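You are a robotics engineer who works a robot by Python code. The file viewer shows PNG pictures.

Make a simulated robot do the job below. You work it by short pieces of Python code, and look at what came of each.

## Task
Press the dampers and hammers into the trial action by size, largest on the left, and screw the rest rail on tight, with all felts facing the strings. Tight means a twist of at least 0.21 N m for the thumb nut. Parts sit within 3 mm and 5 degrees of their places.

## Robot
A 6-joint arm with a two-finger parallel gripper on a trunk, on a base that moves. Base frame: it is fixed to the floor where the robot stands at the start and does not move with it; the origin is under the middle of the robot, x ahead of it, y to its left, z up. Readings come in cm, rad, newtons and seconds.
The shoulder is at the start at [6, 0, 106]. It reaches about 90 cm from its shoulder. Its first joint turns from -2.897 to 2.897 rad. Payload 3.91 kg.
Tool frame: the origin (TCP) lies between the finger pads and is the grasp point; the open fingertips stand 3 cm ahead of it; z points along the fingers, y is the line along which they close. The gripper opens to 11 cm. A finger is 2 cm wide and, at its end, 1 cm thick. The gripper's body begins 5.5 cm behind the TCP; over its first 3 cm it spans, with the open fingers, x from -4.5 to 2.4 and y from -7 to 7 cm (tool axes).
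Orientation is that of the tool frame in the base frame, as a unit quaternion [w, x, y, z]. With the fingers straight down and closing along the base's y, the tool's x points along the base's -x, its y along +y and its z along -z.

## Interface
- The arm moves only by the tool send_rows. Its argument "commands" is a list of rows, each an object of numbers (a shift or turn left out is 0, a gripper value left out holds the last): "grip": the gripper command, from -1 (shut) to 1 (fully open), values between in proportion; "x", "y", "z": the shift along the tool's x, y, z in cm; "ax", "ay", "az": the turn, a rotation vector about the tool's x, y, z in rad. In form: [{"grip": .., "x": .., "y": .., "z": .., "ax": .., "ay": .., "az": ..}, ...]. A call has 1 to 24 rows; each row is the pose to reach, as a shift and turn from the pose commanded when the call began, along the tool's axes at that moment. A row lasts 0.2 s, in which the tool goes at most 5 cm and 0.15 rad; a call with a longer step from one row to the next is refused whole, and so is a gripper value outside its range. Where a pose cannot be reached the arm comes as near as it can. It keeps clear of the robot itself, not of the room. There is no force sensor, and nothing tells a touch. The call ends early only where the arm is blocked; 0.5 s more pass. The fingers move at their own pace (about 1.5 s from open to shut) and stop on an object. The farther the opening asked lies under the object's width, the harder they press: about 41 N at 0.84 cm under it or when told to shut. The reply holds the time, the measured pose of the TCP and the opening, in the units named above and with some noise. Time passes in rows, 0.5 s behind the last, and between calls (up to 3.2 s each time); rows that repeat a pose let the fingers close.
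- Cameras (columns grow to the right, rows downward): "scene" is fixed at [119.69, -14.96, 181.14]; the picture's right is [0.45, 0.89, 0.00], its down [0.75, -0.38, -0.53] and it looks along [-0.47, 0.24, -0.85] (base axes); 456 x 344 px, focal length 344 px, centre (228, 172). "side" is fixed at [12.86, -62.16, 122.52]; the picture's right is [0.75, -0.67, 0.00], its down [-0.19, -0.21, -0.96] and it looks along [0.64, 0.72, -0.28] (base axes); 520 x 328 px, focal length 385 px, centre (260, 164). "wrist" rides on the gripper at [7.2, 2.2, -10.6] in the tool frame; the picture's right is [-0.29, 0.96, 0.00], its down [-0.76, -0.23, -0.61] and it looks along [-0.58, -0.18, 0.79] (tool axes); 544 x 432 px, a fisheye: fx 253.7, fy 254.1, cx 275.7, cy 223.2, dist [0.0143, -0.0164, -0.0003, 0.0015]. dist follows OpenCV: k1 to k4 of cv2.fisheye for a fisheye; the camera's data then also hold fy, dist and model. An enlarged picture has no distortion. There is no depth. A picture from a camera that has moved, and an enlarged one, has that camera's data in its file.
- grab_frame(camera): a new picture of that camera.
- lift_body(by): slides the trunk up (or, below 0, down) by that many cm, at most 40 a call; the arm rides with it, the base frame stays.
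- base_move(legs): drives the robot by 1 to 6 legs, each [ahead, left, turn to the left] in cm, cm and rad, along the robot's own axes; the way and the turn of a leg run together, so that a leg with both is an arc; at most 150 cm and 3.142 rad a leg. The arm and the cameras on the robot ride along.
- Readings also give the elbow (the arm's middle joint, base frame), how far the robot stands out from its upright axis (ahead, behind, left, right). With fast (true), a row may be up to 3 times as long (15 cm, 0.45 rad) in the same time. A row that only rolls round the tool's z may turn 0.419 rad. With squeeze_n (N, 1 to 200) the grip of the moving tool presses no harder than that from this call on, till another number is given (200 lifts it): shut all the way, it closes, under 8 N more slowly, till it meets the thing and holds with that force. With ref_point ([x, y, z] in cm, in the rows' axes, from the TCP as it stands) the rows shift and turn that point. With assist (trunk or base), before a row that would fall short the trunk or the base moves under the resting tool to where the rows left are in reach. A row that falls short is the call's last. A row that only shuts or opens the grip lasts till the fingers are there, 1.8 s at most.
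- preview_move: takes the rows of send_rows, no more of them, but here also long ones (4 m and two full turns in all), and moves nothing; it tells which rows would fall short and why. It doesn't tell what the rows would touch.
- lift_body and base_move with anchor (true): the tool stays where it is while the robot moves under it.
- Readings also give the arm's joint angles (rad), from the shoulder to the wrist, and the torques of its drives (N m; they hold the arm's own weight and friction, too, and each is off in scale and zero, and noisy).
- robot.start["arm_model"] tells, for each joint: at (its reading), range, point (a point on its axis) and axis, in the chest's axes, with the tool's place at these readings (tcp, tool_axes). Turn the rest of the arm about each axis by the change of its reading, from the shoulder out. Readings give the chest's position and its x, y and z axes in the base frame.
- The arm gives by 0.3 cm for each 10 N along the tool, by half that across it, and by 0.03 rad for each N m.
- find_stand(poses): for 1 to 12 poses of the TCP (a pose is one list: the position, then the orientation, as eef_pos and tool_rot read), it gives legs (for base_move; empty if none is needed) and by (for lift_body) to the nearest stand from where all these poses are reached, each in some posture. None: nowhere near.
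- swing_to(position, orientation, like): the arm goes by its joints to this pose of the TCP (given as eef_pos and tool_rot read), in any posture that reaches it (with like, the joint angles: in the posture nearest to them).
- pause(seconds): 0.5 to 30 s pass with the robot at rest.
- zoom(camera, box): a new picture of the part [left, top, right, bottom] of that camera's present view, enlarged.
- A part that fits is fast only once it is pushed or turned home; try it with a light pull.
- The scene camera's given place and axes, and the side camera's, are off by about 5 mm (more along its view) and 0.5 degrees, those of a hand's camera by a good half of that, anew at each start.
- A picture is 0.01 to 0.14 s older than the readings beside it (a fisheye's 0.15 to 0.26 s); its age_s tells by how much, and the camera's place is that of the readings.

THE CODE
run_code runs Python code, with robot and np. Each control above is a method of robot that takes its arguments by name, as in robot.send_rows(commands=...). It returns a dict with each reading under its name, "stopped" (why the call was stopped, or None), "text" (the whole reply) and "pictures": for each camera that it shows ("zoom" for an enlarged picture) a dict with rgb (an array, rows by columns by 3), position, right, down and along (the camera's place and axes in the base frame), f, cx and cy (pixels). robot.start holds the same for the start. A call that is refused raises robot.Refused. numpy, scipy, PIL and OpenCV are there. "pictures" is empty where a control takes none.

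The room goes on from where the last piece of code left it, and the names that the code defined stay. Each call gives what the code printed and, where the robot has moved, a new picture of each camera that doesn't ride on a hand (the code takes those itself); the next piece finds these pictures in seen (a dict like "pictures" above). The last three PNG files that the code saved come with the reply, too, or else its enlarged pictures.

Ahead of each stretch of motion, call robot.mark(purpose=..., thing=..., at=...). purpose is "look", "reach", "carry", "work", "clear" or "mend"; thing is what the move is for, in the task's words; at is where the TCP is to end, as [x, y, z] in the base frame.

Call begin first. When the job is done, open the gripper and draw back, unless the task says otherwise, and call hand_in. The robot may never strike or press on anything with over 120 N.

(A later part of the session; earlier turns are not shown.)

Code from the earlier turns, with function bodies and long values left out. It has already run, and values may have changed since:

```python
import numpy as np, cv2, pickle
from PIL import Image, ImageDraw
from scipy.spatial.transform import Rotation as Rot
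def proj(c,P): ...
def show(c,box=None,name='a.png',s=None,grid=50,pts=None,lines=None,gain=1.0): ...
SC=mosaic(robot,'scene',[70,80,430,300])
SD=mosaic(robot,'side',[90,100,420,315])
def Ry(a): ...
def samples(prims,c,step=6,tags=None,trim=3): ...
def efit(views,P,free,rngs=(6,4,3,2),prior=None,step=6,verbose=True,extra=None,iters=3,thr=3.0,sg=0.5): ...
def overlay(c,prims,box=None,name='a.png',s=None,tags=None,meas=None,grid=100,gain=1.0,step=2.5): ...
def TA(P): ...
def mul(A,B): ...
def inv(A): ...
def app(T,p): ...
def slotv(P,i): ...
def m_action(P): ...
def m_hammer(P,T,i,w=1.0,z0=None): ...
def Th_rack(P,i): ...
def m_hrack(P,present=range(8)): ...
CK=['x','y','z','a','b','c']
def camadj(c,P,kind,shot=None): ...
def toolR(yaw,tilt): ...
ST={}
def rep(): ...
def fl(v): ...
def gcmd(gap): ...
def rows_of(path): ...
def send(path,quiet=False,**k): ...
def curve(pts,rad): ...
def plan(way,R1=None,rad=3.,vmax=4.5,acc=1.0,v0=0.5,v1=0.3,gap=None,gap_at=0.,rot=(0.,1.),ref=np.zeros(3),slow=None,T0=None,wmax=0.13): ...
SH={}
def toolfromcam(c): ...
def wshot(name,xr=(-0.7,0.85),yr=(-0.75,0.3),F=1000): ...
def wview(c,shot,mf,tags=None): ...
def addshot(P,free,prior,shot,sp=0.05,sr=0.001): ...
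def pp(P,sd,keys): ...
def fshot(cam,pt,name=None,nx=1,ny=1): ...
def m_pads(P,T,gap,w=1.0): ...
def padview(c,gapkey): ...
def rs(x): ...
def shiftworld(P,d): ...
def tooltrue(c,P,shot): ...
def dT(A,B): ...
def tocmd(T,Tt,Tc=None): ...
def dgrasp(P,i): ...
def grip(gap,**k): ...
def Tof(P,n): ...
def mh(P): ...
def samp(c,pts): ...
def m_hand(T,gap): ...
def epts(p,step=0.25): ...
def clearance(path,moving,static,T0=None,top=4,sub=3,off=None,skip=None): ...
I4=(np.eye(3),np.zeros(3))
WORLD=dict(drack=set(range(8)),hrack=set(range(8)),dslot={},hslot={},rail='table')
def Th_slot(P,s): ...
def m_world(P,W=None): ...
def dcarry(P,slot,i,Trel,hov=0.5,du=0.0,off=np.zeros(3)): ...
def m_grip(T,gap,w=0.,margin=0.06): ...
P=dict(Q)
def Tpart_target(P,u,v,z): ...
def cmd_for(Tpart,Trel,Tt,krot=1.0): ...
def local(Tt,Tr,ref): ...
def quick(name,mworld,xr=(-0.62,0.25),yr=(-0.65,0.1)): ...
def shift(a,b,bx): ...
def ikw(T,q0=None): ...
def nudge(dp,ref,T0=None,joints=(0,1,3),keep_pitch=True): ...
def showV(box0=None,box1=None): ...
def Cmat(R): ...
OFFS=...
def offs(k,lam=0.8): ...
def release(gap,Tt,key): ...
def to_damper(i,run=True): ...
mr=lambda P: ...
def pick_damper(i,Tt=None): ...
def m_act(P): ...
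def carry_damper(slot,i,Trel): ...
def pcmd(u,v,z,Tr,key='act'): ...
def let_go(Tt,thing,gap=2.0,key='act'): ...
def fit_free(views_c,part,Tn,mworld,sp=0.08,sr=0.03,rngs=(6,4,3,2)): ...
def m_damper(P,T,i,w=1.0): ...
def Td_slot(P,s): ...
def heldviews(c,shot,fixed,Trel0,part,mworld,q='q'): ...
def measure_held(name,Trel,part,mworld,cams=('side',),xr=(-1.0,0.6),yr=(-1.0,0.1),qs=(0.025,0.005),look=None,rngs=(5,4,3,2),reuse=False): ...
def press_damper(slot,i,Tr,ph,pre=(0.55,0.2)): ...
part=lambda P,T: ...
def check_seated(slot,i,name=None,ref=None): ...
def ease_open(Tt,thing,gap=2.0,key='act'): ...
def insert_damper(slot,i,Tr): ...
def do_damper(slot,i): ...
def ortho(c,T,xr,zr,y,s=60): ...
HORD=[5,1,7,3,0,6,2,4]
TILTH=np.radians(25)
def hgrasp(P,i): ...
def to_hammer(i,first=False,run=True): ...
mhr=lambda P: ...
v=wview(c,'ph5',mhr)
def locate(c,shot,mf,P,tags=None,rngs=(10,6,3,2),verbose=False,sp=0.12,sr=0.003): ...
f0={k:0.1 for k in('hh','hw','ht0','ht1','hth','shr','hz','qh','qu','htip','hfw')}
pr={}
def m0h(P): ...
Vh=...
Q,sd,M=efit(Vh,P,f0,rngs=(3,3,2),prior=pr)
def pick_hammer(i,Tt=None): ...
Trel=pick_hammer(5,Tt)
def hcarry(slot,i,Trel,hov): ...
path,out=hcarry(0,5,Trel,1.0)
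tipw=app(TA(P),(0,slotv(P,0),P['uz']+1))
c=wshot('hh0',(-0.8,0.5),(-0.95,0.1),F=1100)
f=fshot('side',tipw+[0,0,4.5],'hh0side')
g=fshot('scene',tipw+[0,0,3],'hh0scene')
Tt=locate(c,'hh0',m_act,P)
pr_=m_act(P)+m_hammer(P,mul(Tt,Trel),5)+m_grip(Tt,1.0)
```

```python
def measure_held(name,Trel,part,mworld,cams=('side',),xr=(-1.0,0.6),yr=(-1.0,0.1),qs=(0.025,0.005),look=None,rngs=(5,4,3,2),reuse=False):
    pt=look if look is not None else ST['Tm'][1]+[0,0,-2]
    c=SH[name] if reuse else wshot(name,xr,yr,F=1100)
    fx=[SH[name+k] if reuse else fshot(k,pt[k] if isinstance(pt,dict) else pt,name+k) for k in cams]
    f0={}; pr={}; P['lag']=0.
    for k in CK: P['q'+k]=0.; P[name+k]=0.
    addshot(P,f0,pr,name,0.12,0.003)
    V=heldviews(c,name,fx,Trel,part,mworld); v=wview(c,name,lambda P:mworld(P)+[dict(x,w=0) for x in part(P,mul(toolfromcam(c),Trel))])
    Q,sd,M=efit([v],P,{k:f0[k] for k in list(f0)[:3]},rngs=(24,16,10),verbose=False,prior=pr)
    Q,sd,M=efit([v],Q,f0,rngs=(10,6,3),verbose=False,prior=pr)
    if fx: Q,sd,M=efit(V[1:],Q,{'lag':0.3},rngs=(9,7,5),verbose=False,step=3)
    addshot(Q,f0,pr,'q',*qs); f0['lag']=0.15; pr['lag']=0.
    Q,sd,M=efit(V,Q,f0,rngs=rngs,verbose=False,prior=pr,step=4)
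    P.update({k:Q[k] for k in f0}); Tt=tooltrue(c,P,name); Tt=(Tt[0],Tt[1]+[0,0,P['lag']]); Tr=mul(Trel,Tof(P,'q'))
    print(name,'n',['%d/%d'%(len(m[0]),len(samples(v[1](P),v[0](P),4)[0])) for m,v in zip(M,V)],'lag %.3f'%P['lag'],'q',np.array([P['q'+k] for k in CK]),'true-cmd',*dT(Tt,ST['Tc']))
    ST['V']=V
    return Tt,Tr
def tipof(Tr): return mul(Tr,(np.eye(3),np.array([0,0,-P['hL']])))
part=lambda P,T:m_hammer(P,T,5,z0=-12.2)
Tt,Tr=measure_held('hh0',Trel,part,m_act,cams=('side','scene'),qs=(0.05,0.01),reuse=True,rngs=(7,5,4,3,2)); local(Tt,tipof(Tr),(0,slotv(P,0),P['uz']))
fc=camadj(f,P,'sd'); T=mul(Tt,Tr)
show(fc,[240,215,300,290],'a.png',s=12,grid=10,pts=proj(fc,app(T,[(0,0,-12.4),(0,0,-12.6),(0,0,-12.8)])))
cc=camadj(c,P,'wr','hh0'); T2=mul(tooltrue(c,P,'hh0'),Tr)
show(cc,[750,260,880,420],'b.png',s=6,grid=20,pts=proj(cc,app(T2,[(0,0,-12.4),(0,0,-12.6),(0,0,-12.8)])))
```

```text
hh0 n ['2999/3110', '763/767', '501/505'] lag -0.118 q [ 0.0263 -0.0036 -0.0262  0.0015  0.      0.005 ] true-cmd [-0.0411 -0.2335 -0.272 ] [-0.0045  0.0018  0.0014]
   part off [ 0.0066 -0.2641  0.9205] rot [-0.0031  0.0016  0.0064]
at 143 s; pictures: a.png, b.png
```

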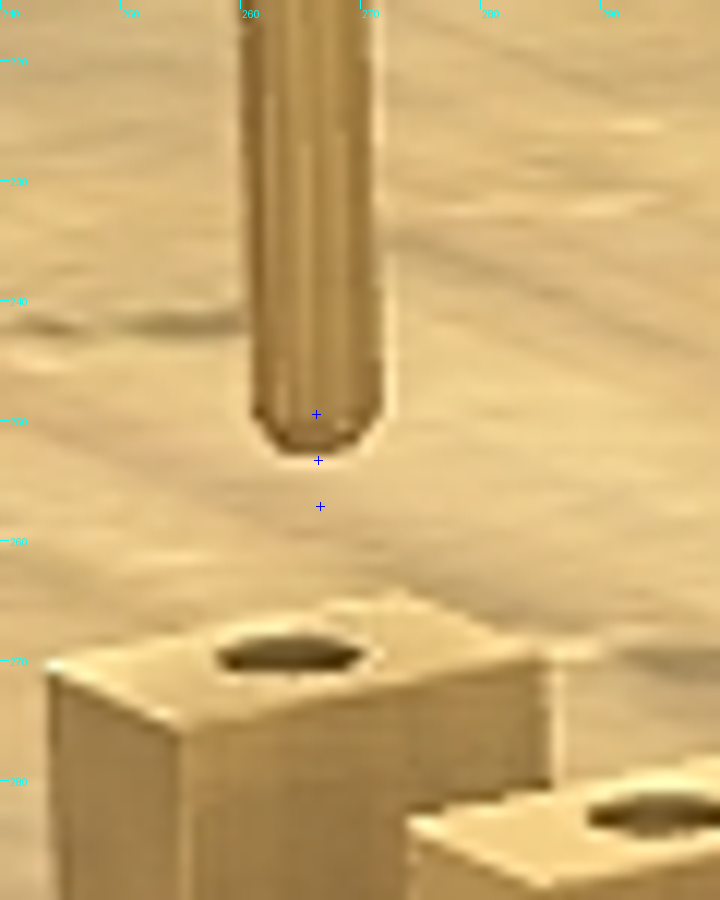

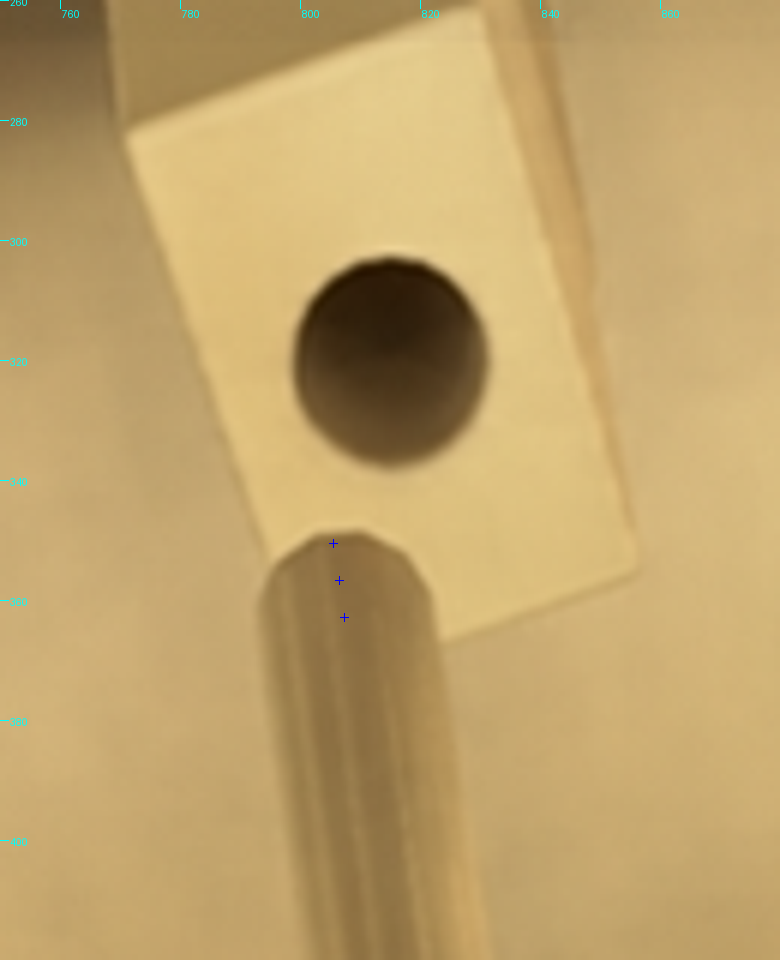

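```python
P['hL']=12.53
def tipoff(Tt,Tr): t=tipof(Tr)[1]; return app(Tt,t)-app(ST['Tc'],t)
OFFS['hact']=[np.array([-0.03,-0.05,-0.22]),tipoff(Tt,Tr)]; print(OFFS['hact'],offs('hact'))
def hcmd(v,z,Tr,u=0.): R,_=ST['Tc']; return app(TA(P),(u,v,P['uz']+z))-offs('hact')-R@tipof(Tr)[1]
def meas_h(name,slot,i,Tr,qs=(0.02,0.003),cams=('side','scene')):
    tw=app(TA(P),(0,slotv(P,slot),P['uz']))
    Tt,Tr2=measure_held(name,Tr,lambda P,T:m_hammer(P,T,i,z0=-12.2),m_act,cams=cams,xr=(-0.7,0.45),yr=(-0.9,0.0),qs=qs,look={'side':tw+[0,0,6],'scene':tw+[0,0,4]},rngs=(7,5,4,3,2))
    e,w=local(Tt,tipof(Tr2),(0,slotv(P,slot),P['uz'])); V=ST['V']
    ims=[overlay(V[0][0](P),V[0][1](P),[560,150,900,950],None,s=1.0)]
    for v_,c_ in zip(V[1:],cams):
        cam=v_[0](P); u,vv=proj(cam,tw); bx=[u-40,vv-130,u+40,vv+30]; ims.append(overlay(cam,v_[1](P),bx,None,s=5,step=4))
    im=Image.new('RGB',(sum(x.width for x in ims),800)); x0=0
    for x in ims: im.paste(x,(x0,0)); x0+=x.width
    im.save('a.png'); return Tt,Tr2,e
R,p=ST['Tc']; v=slotv(P,0)
robot.mark(purpose='work',thing='hammer 1 of 8',at=fl(hcmd(v,-2.2,Tr)))
send([(R,hcmd(v,z,Tr),None) for z in(0.6,0.25,0.15)])
Tt,Tr,e=meas_h('hh0b',0,5,Tr); print(tipoff(Tt,Tr))
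```

```text
[array([-0.03, -0.05, -0.22]), array([-0.0672, -0.2974, -0.2733])] [-0.0507 -0.1874 -0.2496]
t 143.6 pos [ 74.24  32.53 104.88] m-c [ 0.0405 -0.0518 -0.1142] rot m-c [-0.0065  0.002   0.0003] gap 0.98 stopped None
   q [-0.138, 0.264, 0.0, 1.47, -0.12, 0.991, 0.25] tau [-0.27, -12.08, 0.35, -7.87, -0.2, -0.38, -0.03] chest [20.75, 27.58, 96.09]
hh0b n ['2861/2977', '712/719', '497/501'] lag -0.059 q [ 0.0156 -0.0014 -0.0069 -0.     -0.0014 -0.0001] true-cmd [-0.1062 -0.0865 -0.1916] [-0.0059  0.0026  0.0008]
   part off [-0.0596  0.0092  0.1993] rot [-0.0046  0.0008  0.0057]
[-0.1427 -0.1709 -0.1934]
at 144 s; pictures: scene, side, a.png
```

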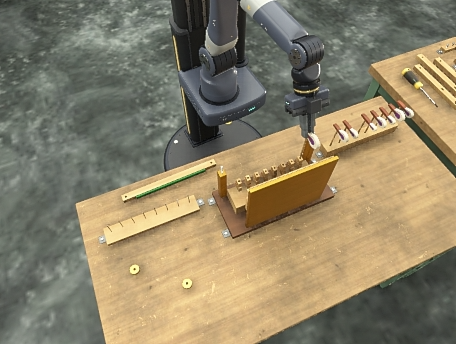

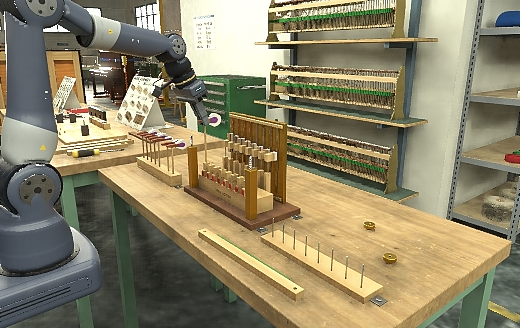

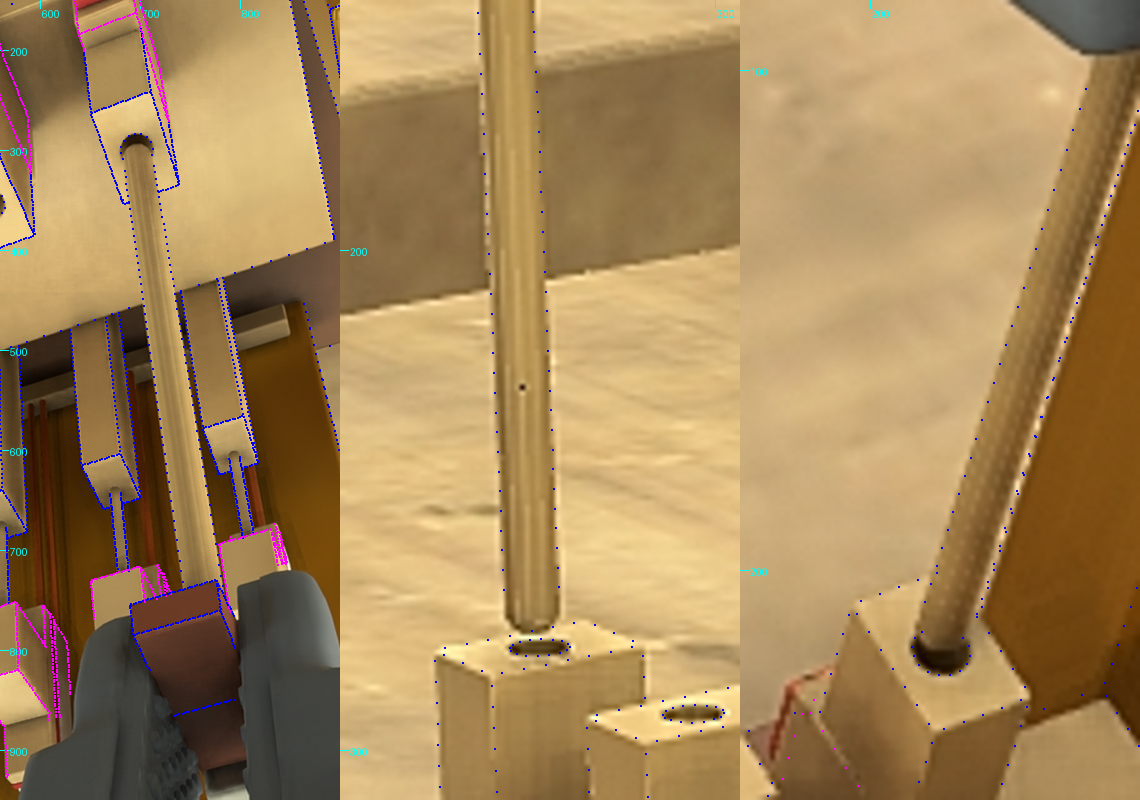

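```python
OFFS['hact'].append(tipoff(Tt,Tr))
send([(R,hcmd(v,z,Tr),None) for z in(0.0,-0.2,-0.45,-0.7)],quiet=True)
Tt,Tr2,e=meas_h('ih0',0,5,Tr); assert e[2]<-0.4
send([(R,hcmd(v,z,Tr),None) for z in(-1.1,-1.5,-1.8,-2.05,-2.25,-2.3)])
Tt,Tr2,e=meas_h('ih0b',0,5,Tr)
```

```text
ih0 n ['2839/2961', '704/711', '480/486'] lag -0.127 q [ 0.0037  0.0004 -0.0046 -0.0002  0.0004  0.0006] true-cmd [-0.0557 -0.1681 -0.1995] [-0.0018  0.0018  0.0013]
   part off [ 0.0059 -0.0137 -0.679 ] rot [-0.0006  0.0008  0.0068]
t 146.0 pos [ 74.21  32.54 102.54] m-c [ 0.006  -0.0385  0.012 ] rot m-c [-0.0022  0.0018 -0.0008] gap 0.98 stopped None
   q [-0.136, 0.281, 0.0, 1.52, -0.122, 0.92, 0.257] tau [-0.3, -12.58, 0.34, -6.77, -0.08, 0.13, -0.05] chest [20.81, 27.64, 96.1]
ih0b n ['2808/2944', '692/698', '461/465'] lag -0.055 q [ 0.0087 -0.0013 -0.0059 -0.0007  0.0002  0.0007] true-cmd [-0.0633 -0.1098 -0.0773] [-0.0053  0.0015  0.0009]
   part off [ 0.0108 -0.0141 -2.1575] rot [-0.0046 -0.0001  0.0066]
at 146 s; pictures: scene, side, a.png
```

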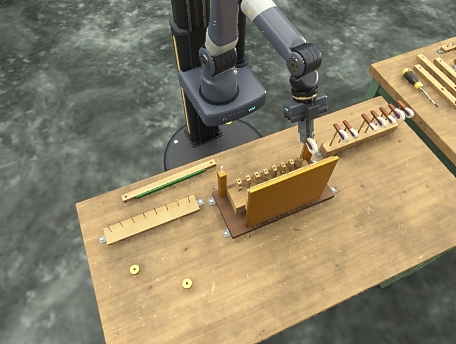

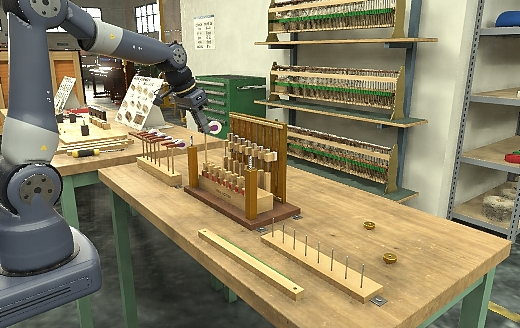

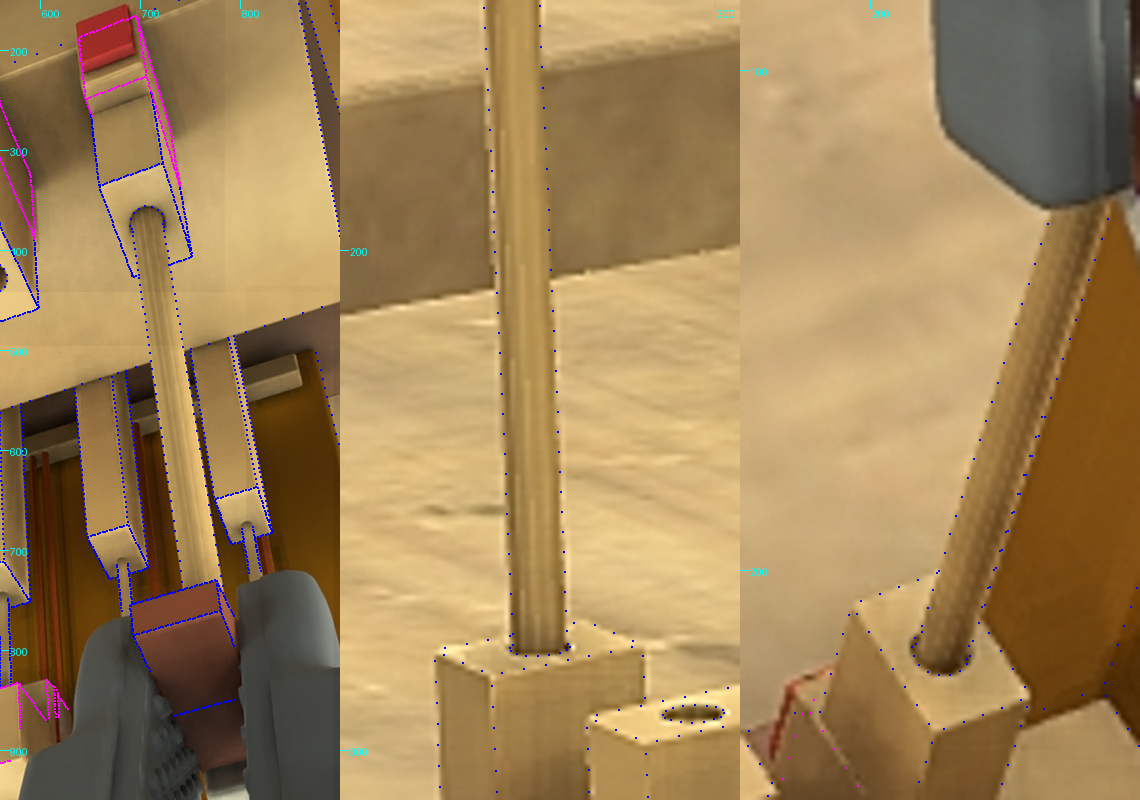

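```python
send([(R,hcmd(v,z,Tr),None) for z in(-2.5,-2.7,-2.9,-3.05,-3.05)])
Tt,Tr2,e=meas_h('fh0',0,5,Tr)
```

```text
t 147.1 pos [ 74.19  32.53 102.51] m-c [-0.014  -0.0485  0.732 ] rot m-c [ 0.001  -0.0065  0.0021] gap 0.98 stopped None
   q [-0.134, 0.281, 0.0, 1.527, -0.12, 0.906, 0.257] tau [-0.41, -4.31, 0.13, 0.23, -0.02, 1.01, 0.01] chest [20.68, 27.54, 96.09]
fh0 n ['2791/2931', '693/698', '447/454'] lag -0.019 q [ 0.0028 -0.001   0.0094 -0.0024  0.0061  0.0004] true-cmd [-0.0673 -0.1441  0.6182] [-0.0008 -0.0058  0.0006]
   part off [ 0.0292  0.0011 -2.1902] rot [-0.0013 -0.0012  0.006 ]
at 147 s; pictures: scene, side, a.png
```

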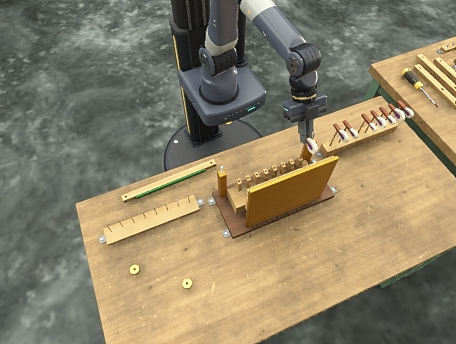

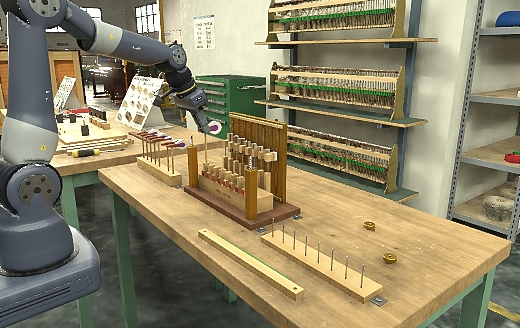

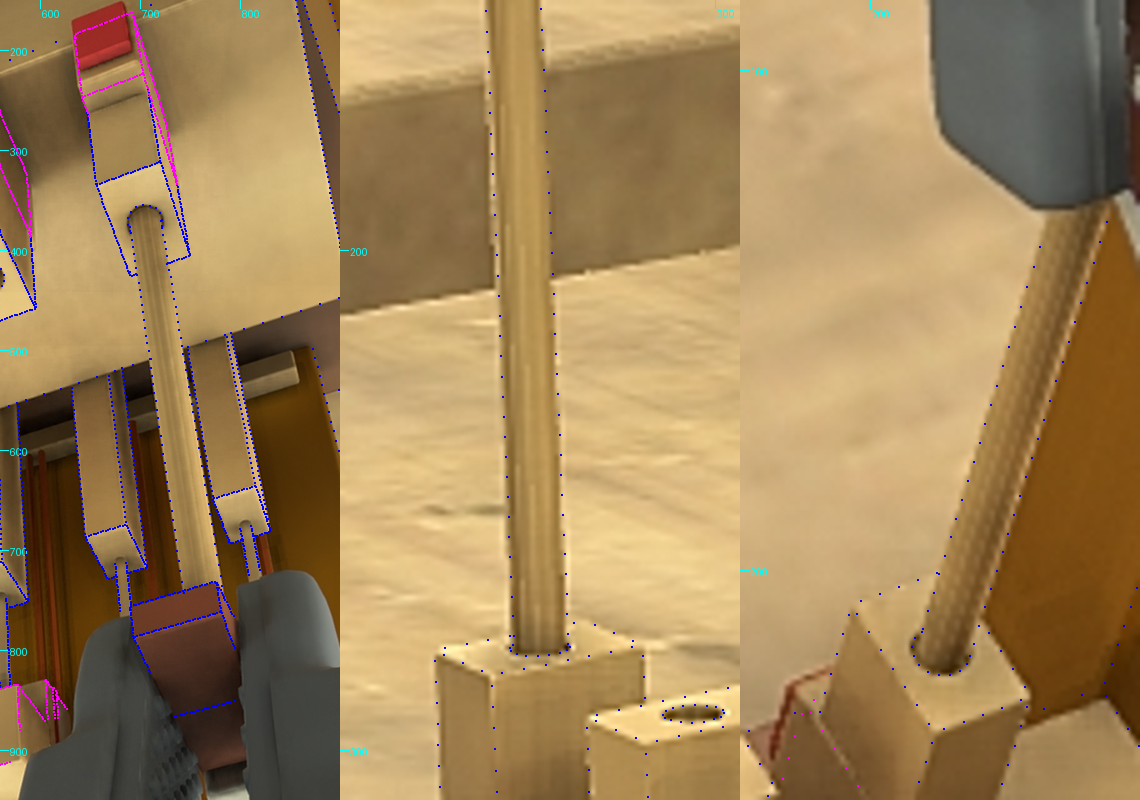

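```python
HD_=2.19; P['hseat']=P['uz']-HD_+P['hL']
def check_hammer(slot,i):
    name='ch%d'%slot; tw=app(TA(P),(0,slotv(P,slot),P['uz']))
    c=wshot(name,(-0.7,0.45),(-0.9,0.05),F=1100); f=fshot('side',tw+[0,0,6],name+'side'); g=fshot('scene',tw+[0,0,6],name+'scene')
    Tt=locate(c,name,lambda P:m_act(P)+m_hammer(P,Th_slot(P,slot),i,w=0),P)
    Q,V=fit_free([lambda P:camadj(c,P,'wr',name),lambda P:camadj(f,P,'sd'),lambda P:camadj(g,P,'sc')],lambda P,T:m_hammer(P,T,i,z0=-10.1),Th_slot(P,slot),lambda P:m_act(P)+m_grip(Tt,c['gap']),sp=0.2,rngs=(14,9,6,4,3,2))
    P.update({'z'+k:Q['z'+k] for k in CK})
    ims=[overlay(V[0][0](P),V[0][1](P),[560,200,900,1000],None,s=1.0)]
    for v_ in V[1:]:
        cam=v_[0](P); u,vv=proj(cam,tw+[1.5,0,6]); ims.append(overlay(cam,v_[1](P),[u-85,vv-160,u+85,vv+160],None,s=2.5,step=4))
    im=Image.new('RGB',(sum(x.width for x in ims),800)); x0=0
    for x in ims: im.paste(x,(x0,0)); x0+=x.width
    im.save('a.png'); return np.array([Q['z'+k] for k in CK]),Tt
OFFS['hact_tcp']=[np.array([-0.06,-0.13,-0.22])]
ease_open(Tt,'hammer 1 of 8',gap=1.9,key='hact_tcp'); z,Tt=check_hammer(0,5)
```

```text
gap 1.88
ch0 found 1910/2017 true-cmd [ 0.0103 -0.1034 -0.2297] [-0.0013 -0.0024  0.0007]
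    [ 0.039  -0.0027 -0.0039  0.0014  0.002   0.0031] sd [0.005 0.002 0.006 0.001 0.001 0.001] [242, 106, 72]
at 148 s; pictures: scene, side, a.png
```

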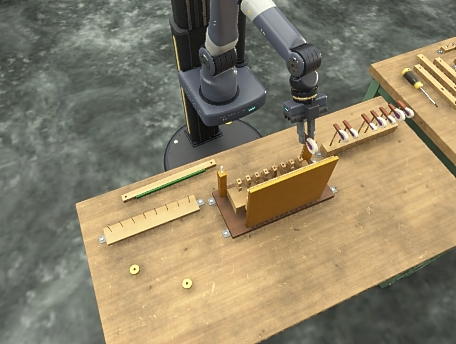

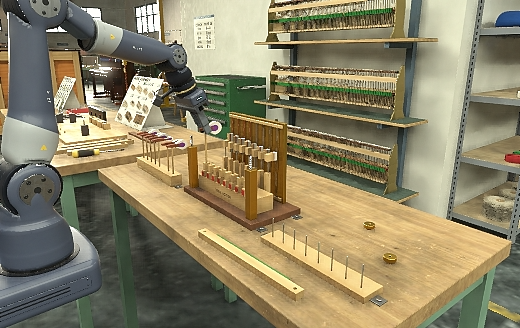

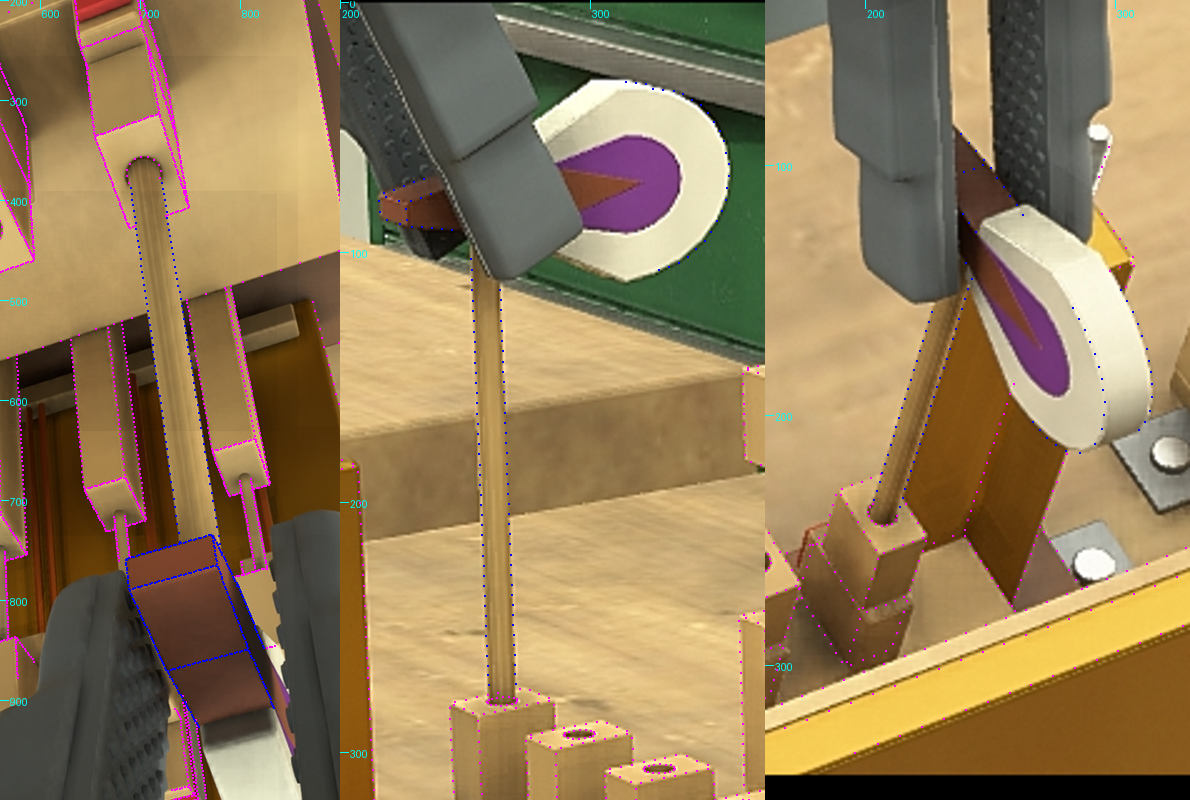

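```python
WORLD['hslot'][0]=5
def fetch_hammer(slot):
    i=HORD[slot]; to_hammer(i); Trel=pick_hammer(i)
    path,out=hcarry(slot,i,Trel,0.5); assert out[0][1][0]>0.3
    robot.mark(purpose='carry',thing='hammer %d of 8'%(slot+1),at=fl(path[-1][1])); send(path)
    Tt,Tr,e=meas_h('hh%d'%slot,slot,i,Trel,qs=(0.05,0.008)); OFFS['hact'].append(tipoff(Tt,Tr))
    if np.hypot(*e[:2])>0.12: OFFS['hact'].append(tipoff(Tt,Tr))
    print('tipoff',tipoff(Tt,Tr),'use',offs('hact')); ST['Tr']=Tr; return Tr,e
def insert_hammer(slot,Tr):
    i=HORD[slot]; R,p=ST['Tc']; v=slotv(P,slot); th='hammer %d of 8'%(slot+1)
    robot.mark(purpose='work',thing=th,at=fl(hcmd(v,-HD_,Tr)))
    send([(R,hcmd(v,z,Tr),None) for z in(0.25,0.05,-0.15,-0.4,-0.65)],quiet=True)
    Tt,Tr2,e=meas_h('ih%d'%slot,slot,i,Tr); assert e[2]<-0.35,'not in the hole'
    o=tipoff(Tt,Tr); o[2]=offs('hact')[2]; OFFS['hact'].append(o)
    # bring the head over the hole, so that the shank stands upright
    eh=app(inv(TA(P)),app(Tt,Tr2[1]))-[0,v,0]; ph=ST['Tc'][1]-0.6*TA(P)[0]@(eh*[1,1,0]); ph[2]=hcmd(v,-HD_,Tr)[2]; print('head off',eh[:2])
    send([(R,ph+[0,0,z],None) for z in(1.1,0.6,0.2,-0.1,-0.35,-0.55,-0.72,-0.85,-0.85)])
    Tt,Tr2,e=meas_h('fh%d'%slot,slot,i,Tr); assert abs(e[2]+HD_)<0.04,'depth'
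    ease_open(Tt,th,gap=1.9,key='hact_tcp'); z,Tt=check_hammer(slot,i); OFFS['hact_tcp'].append(Tt[1]-ST['Tc'][1])
    assert abs(z[4])<0.012 and abs(z[0])<0.15 and abs(z[2])<0.06,'leans'
    WORLD['hslot'][slot]=i
Tr,e=fetch_hammer(1)
```

```text
clear: fing/h5wood 0.36@0, fing/h5felt 0.37@0, fing/h1wood 0.44@18, fing/h1felt 0.45@17, fing/h5shank 0.61@0, fing2/h2wood 0.63@18, fing2/h1wood 0.64@18, fing2/h0wood 0.64@18
19
t 152.4 pos [72.8  69.46 95.19] m-c [-0.0757 -0.1942 -0.0877] rot m-c [-0.0005  0.0054  0.0002] gap 2.56 stopped None
   q [-0.831, 0.817, 0.0, 0.941, -0.349, 1.148, 1.011] tau [-0.02, -22.53, 0.12, -7.28, -0.39, -0.2, 0.01] chest [20.81, 27.71, 96.14]
ph1 found 1128/1195 true-cmd [-0.0284 -0.1834 -0.3999] [-0.0039  0.004  -0.0014]
grasp err (array([ 0.0402, -0.1027, -0.1008]), array([-0.0039,  0.004 , -0.0014]))
gap 0.98
ph1b found 961/1029 true-cmd [ 0.0149 -0.1509 -0.3543] [-0.0034  0.0046 -0.0008]
q [-0.0255  0.0069  0.0305  0.0017 -0.0032 -0.0039] Trel [-0.0848  0.0069  1.9972] [ 0.0001 -0.0087  0.0043]
clear: h1shank/butt1 0.50@21, fing/h5wood 0.99@21, fing2/h2wood 1.05@0, fing2/h0wood 1.09@0, fing/h5felt 1.23@21, fing/h2wood 1.53@1, fing/h2felt 1.54@1, h1shank/h2wood 1.55@6
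22
t 157.9 pos [ 74.25  29.56 105.27] m-c [ 0.1753 -0.0197 -0.0414] rot m-c [-0.0011  0.0022 -0.0005] gap 0.97 stopped None
   q [-0.054, 0.255, 0.0, 1.47, -0.065, 0.995, 0.148] tau [-0.86, -12.72, 0.09, -7.56, -0.19, -0.4, 0.06] chest [20.91, 27.53, 96.04]
hh1 n ['2790/2899', '824/836', '503/508'] lag -0.228 q [ 0.0421 -0.0036 -0.0324 -0.0005 -0.0009  0.0074] true-cmd [-0.0263 -0.2012 -0.2147] [-0.0018  0.0018 -0.0015]
   part off [ 0.0932 -0.0546  0.478 ] rot [-0.0024  0.0007  0.006 ]
tipoff [-0.0516 -0.2284 -0.2162] use [-0.0759 -0.1968 -0.2231]
at 158 s; pictures: scene, side, b.png, a.png
```

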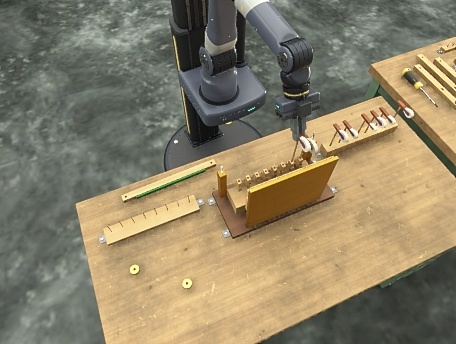

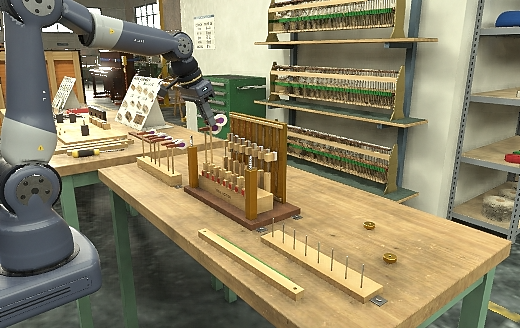

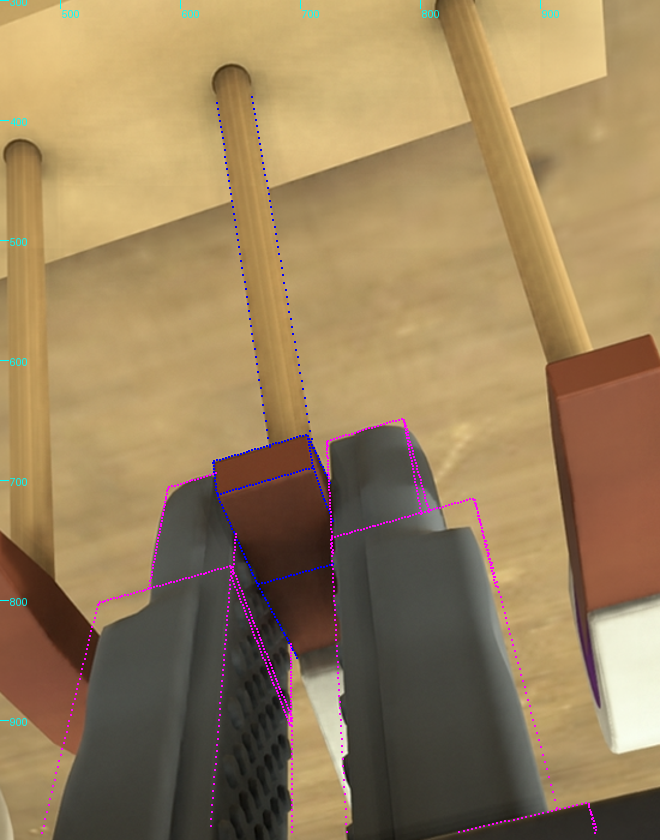

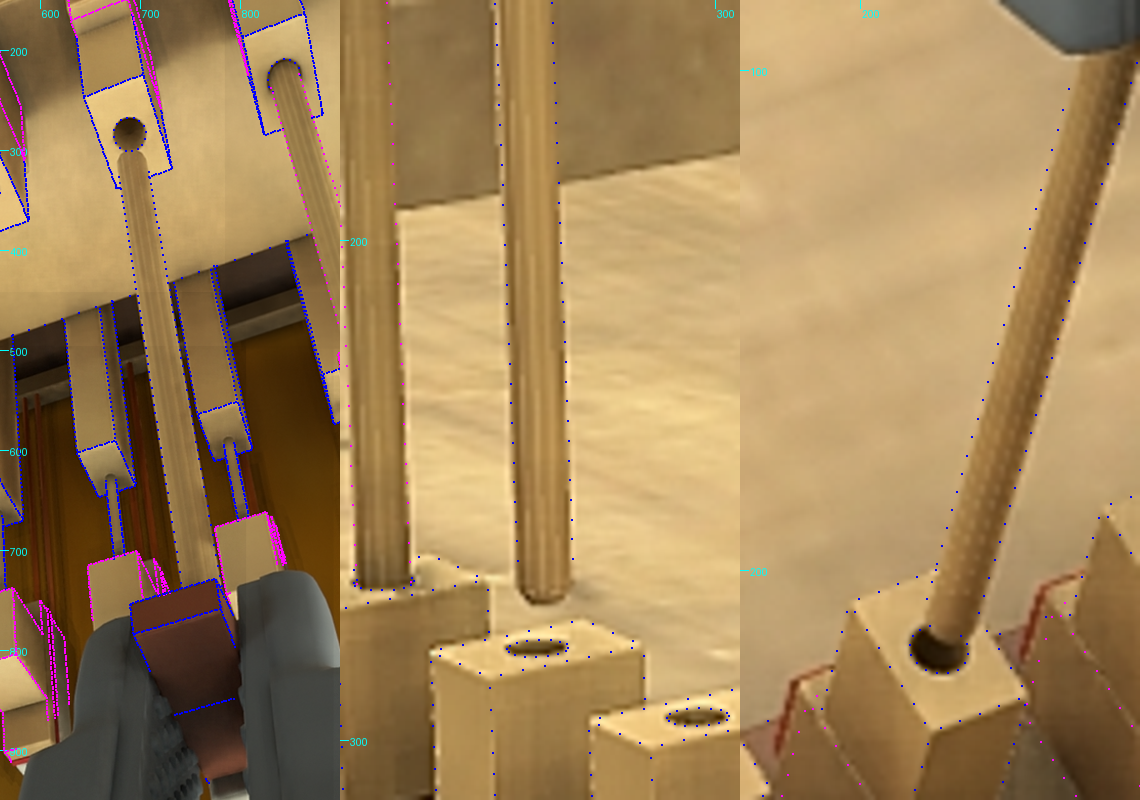

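```python
insert_hammer(1,Tr)
```

```text
ih1 n ['2815/2920', '821/827', '492/497'] lag -0.077 q [-0.007  -0.002   0.0028 -0.0006  0.0017 -0.0012] true-cmd [ 0.0084 -0.1535 -0.2181] [-0.0018  0.0023 -0.0015]
   part off [ 0.0209  0.0101 -0.6441] rot [-0.003   0.003   0.0047]
head off [0.059  0.0476]
t 161.1 pos [ 73.95  29.52 102.55] m-c [-0.0224 -0.0625  0.7498] rot m-c [-0.0011 -0.01   -0.0024] gap 0.98 stopped None
   q [-0.056, 0.269, 0.0, 1.539, -0.07, 0.901, 0.157] tau [-0.83, -4.55, 0.29, 0.37, 0.12, 1.33, 0.06] chest [20.63, 27.63, 96.1]
fh1 n ['2739/2892', '806/814', '476/482'] lag -0.039 q [-0.0123  0.0001  0.0216  0.0003  0.0067 -0.0004] true-cmd [-0.023  -0.1722  0.587 ] [-0.0007 -0.0071 -0.002 ]
   part off [ 0.0214 -0.0029 -2.2015] rot [-0.0005 -0.0013  0.005 ]
gap 1.82
ch1 found 1851/1997 true-cmd [-0.002  -0.1722 -0.1824] [ 0.0023 -0.0013 -0.0021]
    [ 0.033  -0.0066  0.0064  0.0013  0.0026  0.0067] sd [0.005 0.002 0.006 0.001 0.001 0.001] [257, 107, 74]
at 162 s; pictures: scene, side, a.png
```

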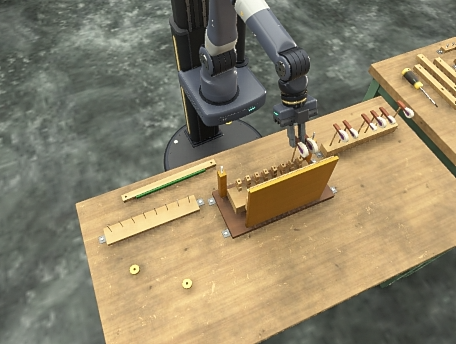

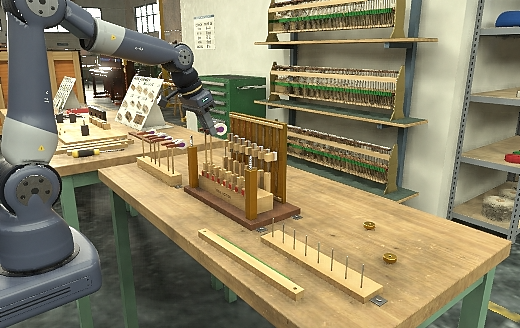

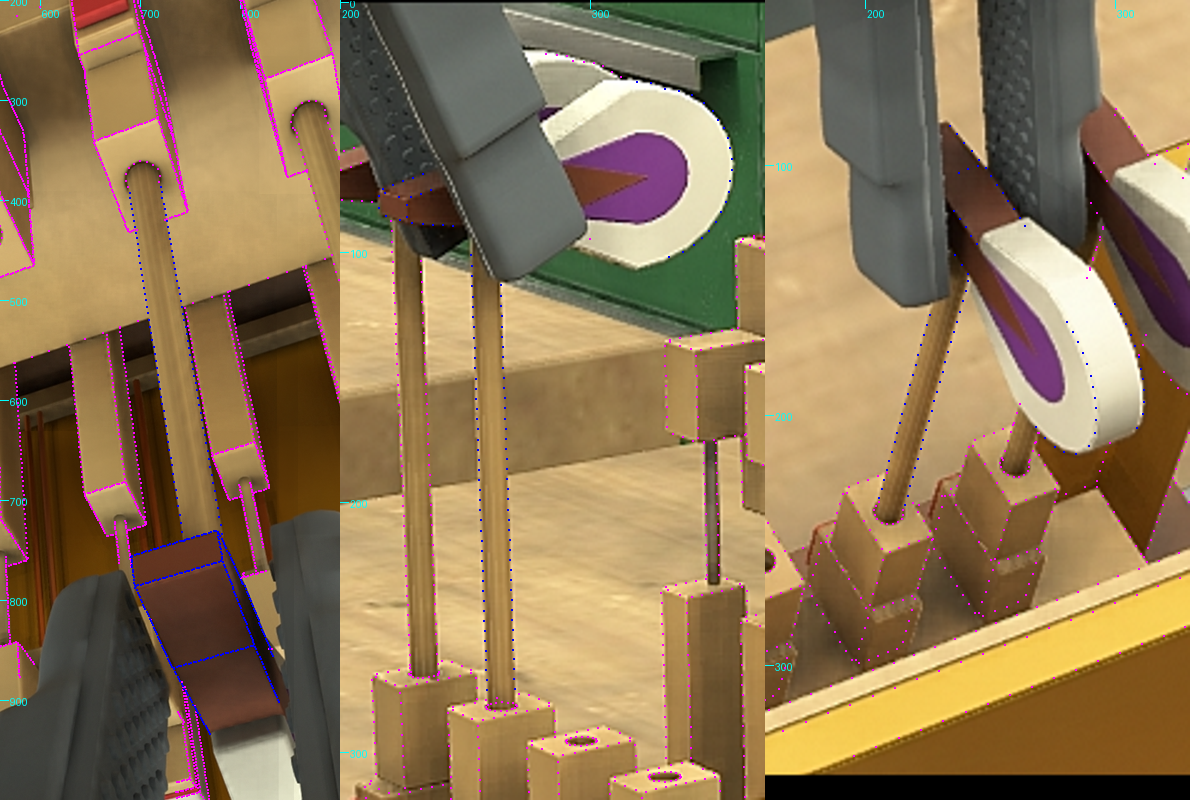

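```python
OFFS['hrack']=[np.array([-0.05,-0.15,-0.3])]
def do_hammer(slot):
    Tr,e=fetch_hammer(slot); assert np.hypot(*e[:2])<0.27; insert_hammer(slot,Tr)
do_hammer(2)
```

```text
clear: fing/h7wood 0.36@14, fing/h7felt 0.38@14, fing/h1wood 0.38@0, fing/h5wood 0.38@0, fing/h5felt 0.39@0, fing/h1felt 0.39@0, fing/h7shank 0.60@14, fing2/h7wood 0.62@14
15
t 165.3 pos [71.27 48.09 95.15] m-c [-0.1806 -0.0928 -0.1286] rot m-c [-0.0007 -0.0009  0.0002] gap 2.59 stopped None
   q [-0.515, 0.431, 0.0, 1.557, -0.307, 0.831, 0.763] tau [-0.44, -15.38, 0.1, -6.49, -0.45, -0.31, 0.06] chest [20.78, 27.73, 96.08]
ph7 found 598/647 true-cmd [-0.2372 -0.0581  0.021 ] [-0.0005 -0.0011 -0.0007]
grasp err (array([-0.1872,  0.0919,  0.321 ]), array([-0.0005, -0.0011, -0.0007]))
gap 0.98
ph7b found 420/442 true-cmd [-0.2179 -0.1314 -0.2116] [-0.0011 -0.0019 -0.0006]
q [-0.0115  0.004   0.0156  0.005  -0.008   0.003 ] Trel [-0.1025  0.004   2.1844] [-0.0058 -0.0061 -0.0006]
clear: h7shank/butt2 0.50@17, fing/h1wood 0.99@17, fing2/h6wood 1.16@0, fing/h1felt 1.49@17, fing/h6wood 1.66@0, h7shank/h1wood 1.67@12, fing/h6felt 1.67@0, fing/h6shank 1.87@0
18
t 170.4 pos [ 73.78  26.54 105.47] m-c [ 0.0267 -0.0808  0.0017] rot m-c [ 0.0028  0.0002 -0.0058] gap 0.98 stopped None
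   q [0.017, 0.241, 0.0, 1.48, -0.035, 0.991, 0.075] tau [-0.58, -12.62, 0.07, -7.95, -0.15, -0.3, 0.08] chest [20.77, 27.69, 96.08]
hh2 n ['2706/2792', '943/957', '524/531'] lag -0.030 q [-0.0139  0.0026  0.0058 -0.0076  0.0165 -0.0003] true-cmd [ 0.0046 -0.092  -0.2217] [ 0.0013  0.0016 -0.0044]
   part off [-0.187   0.0251  0.5078] rot [-0.0064  0.0182 -0.0047]
tipoff [-0.0197 -0.0761 -0.2231] use [-0.0421 -0.1391 -0.2231]
ih2 n ['2756/2841', '931/944', '512/518'] lag -0.142 q [ 0.0093 -0.0044 -0.0069 -0.0003 -0.0004 -0.002 ] true-cmd [-0.0581 -0.1149 -0.1648] [ 0.0002 -0.0013 -0.0046]
   part off [ 0.0147  0.0151 -0.5978] rot [-0.0076  0.0148 -0.0069]
head off [0.2007 0.1103]
t 173.5 pos [ 73.82  26.48 102.67] m-c [-0.0162 -0.1084  0.7496] rot m-c [ 0.0062 -0.014  -0.0048] gap 0.98 stopped None
   q [0.023, 0.26, 0.0, 1.546, -0.03, 0.895, 0.072] tau [-0.06, -3.71, 0.07, -1.24, -0.46, 0.74, -0.03] chest [20.7, 27.66, 96.01]
fh2 n ['2753/2856', '919/933', '488/499'] lag -0.034 q [ 0.0109 -0.0034 -0.008  -0.0006 -0.0017  0.0005] true-cmd [-0.0853 -0.1558  0.6308] [ 0.0056 -0.0107 -0.0041]
   part off [ 0.0188 -0.0095 -2.1858] rot [-0.0019  0.0045 -0.0039]
gap 1.96
ch2 found 1856/1929 true-cmd [-0.0548 -0.0897 -0.2647] [ 0.0013 -0.0004 -0.0041]
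    [ 0.0331 -0.0112  0.01    0.0019  0.0009 -0.005 ] sd [0.005 0.002 0.006 0.001 0.001 0.001] [268, 108, 71]
at 176 s; pictures: scene, side, b.png, a.png
```

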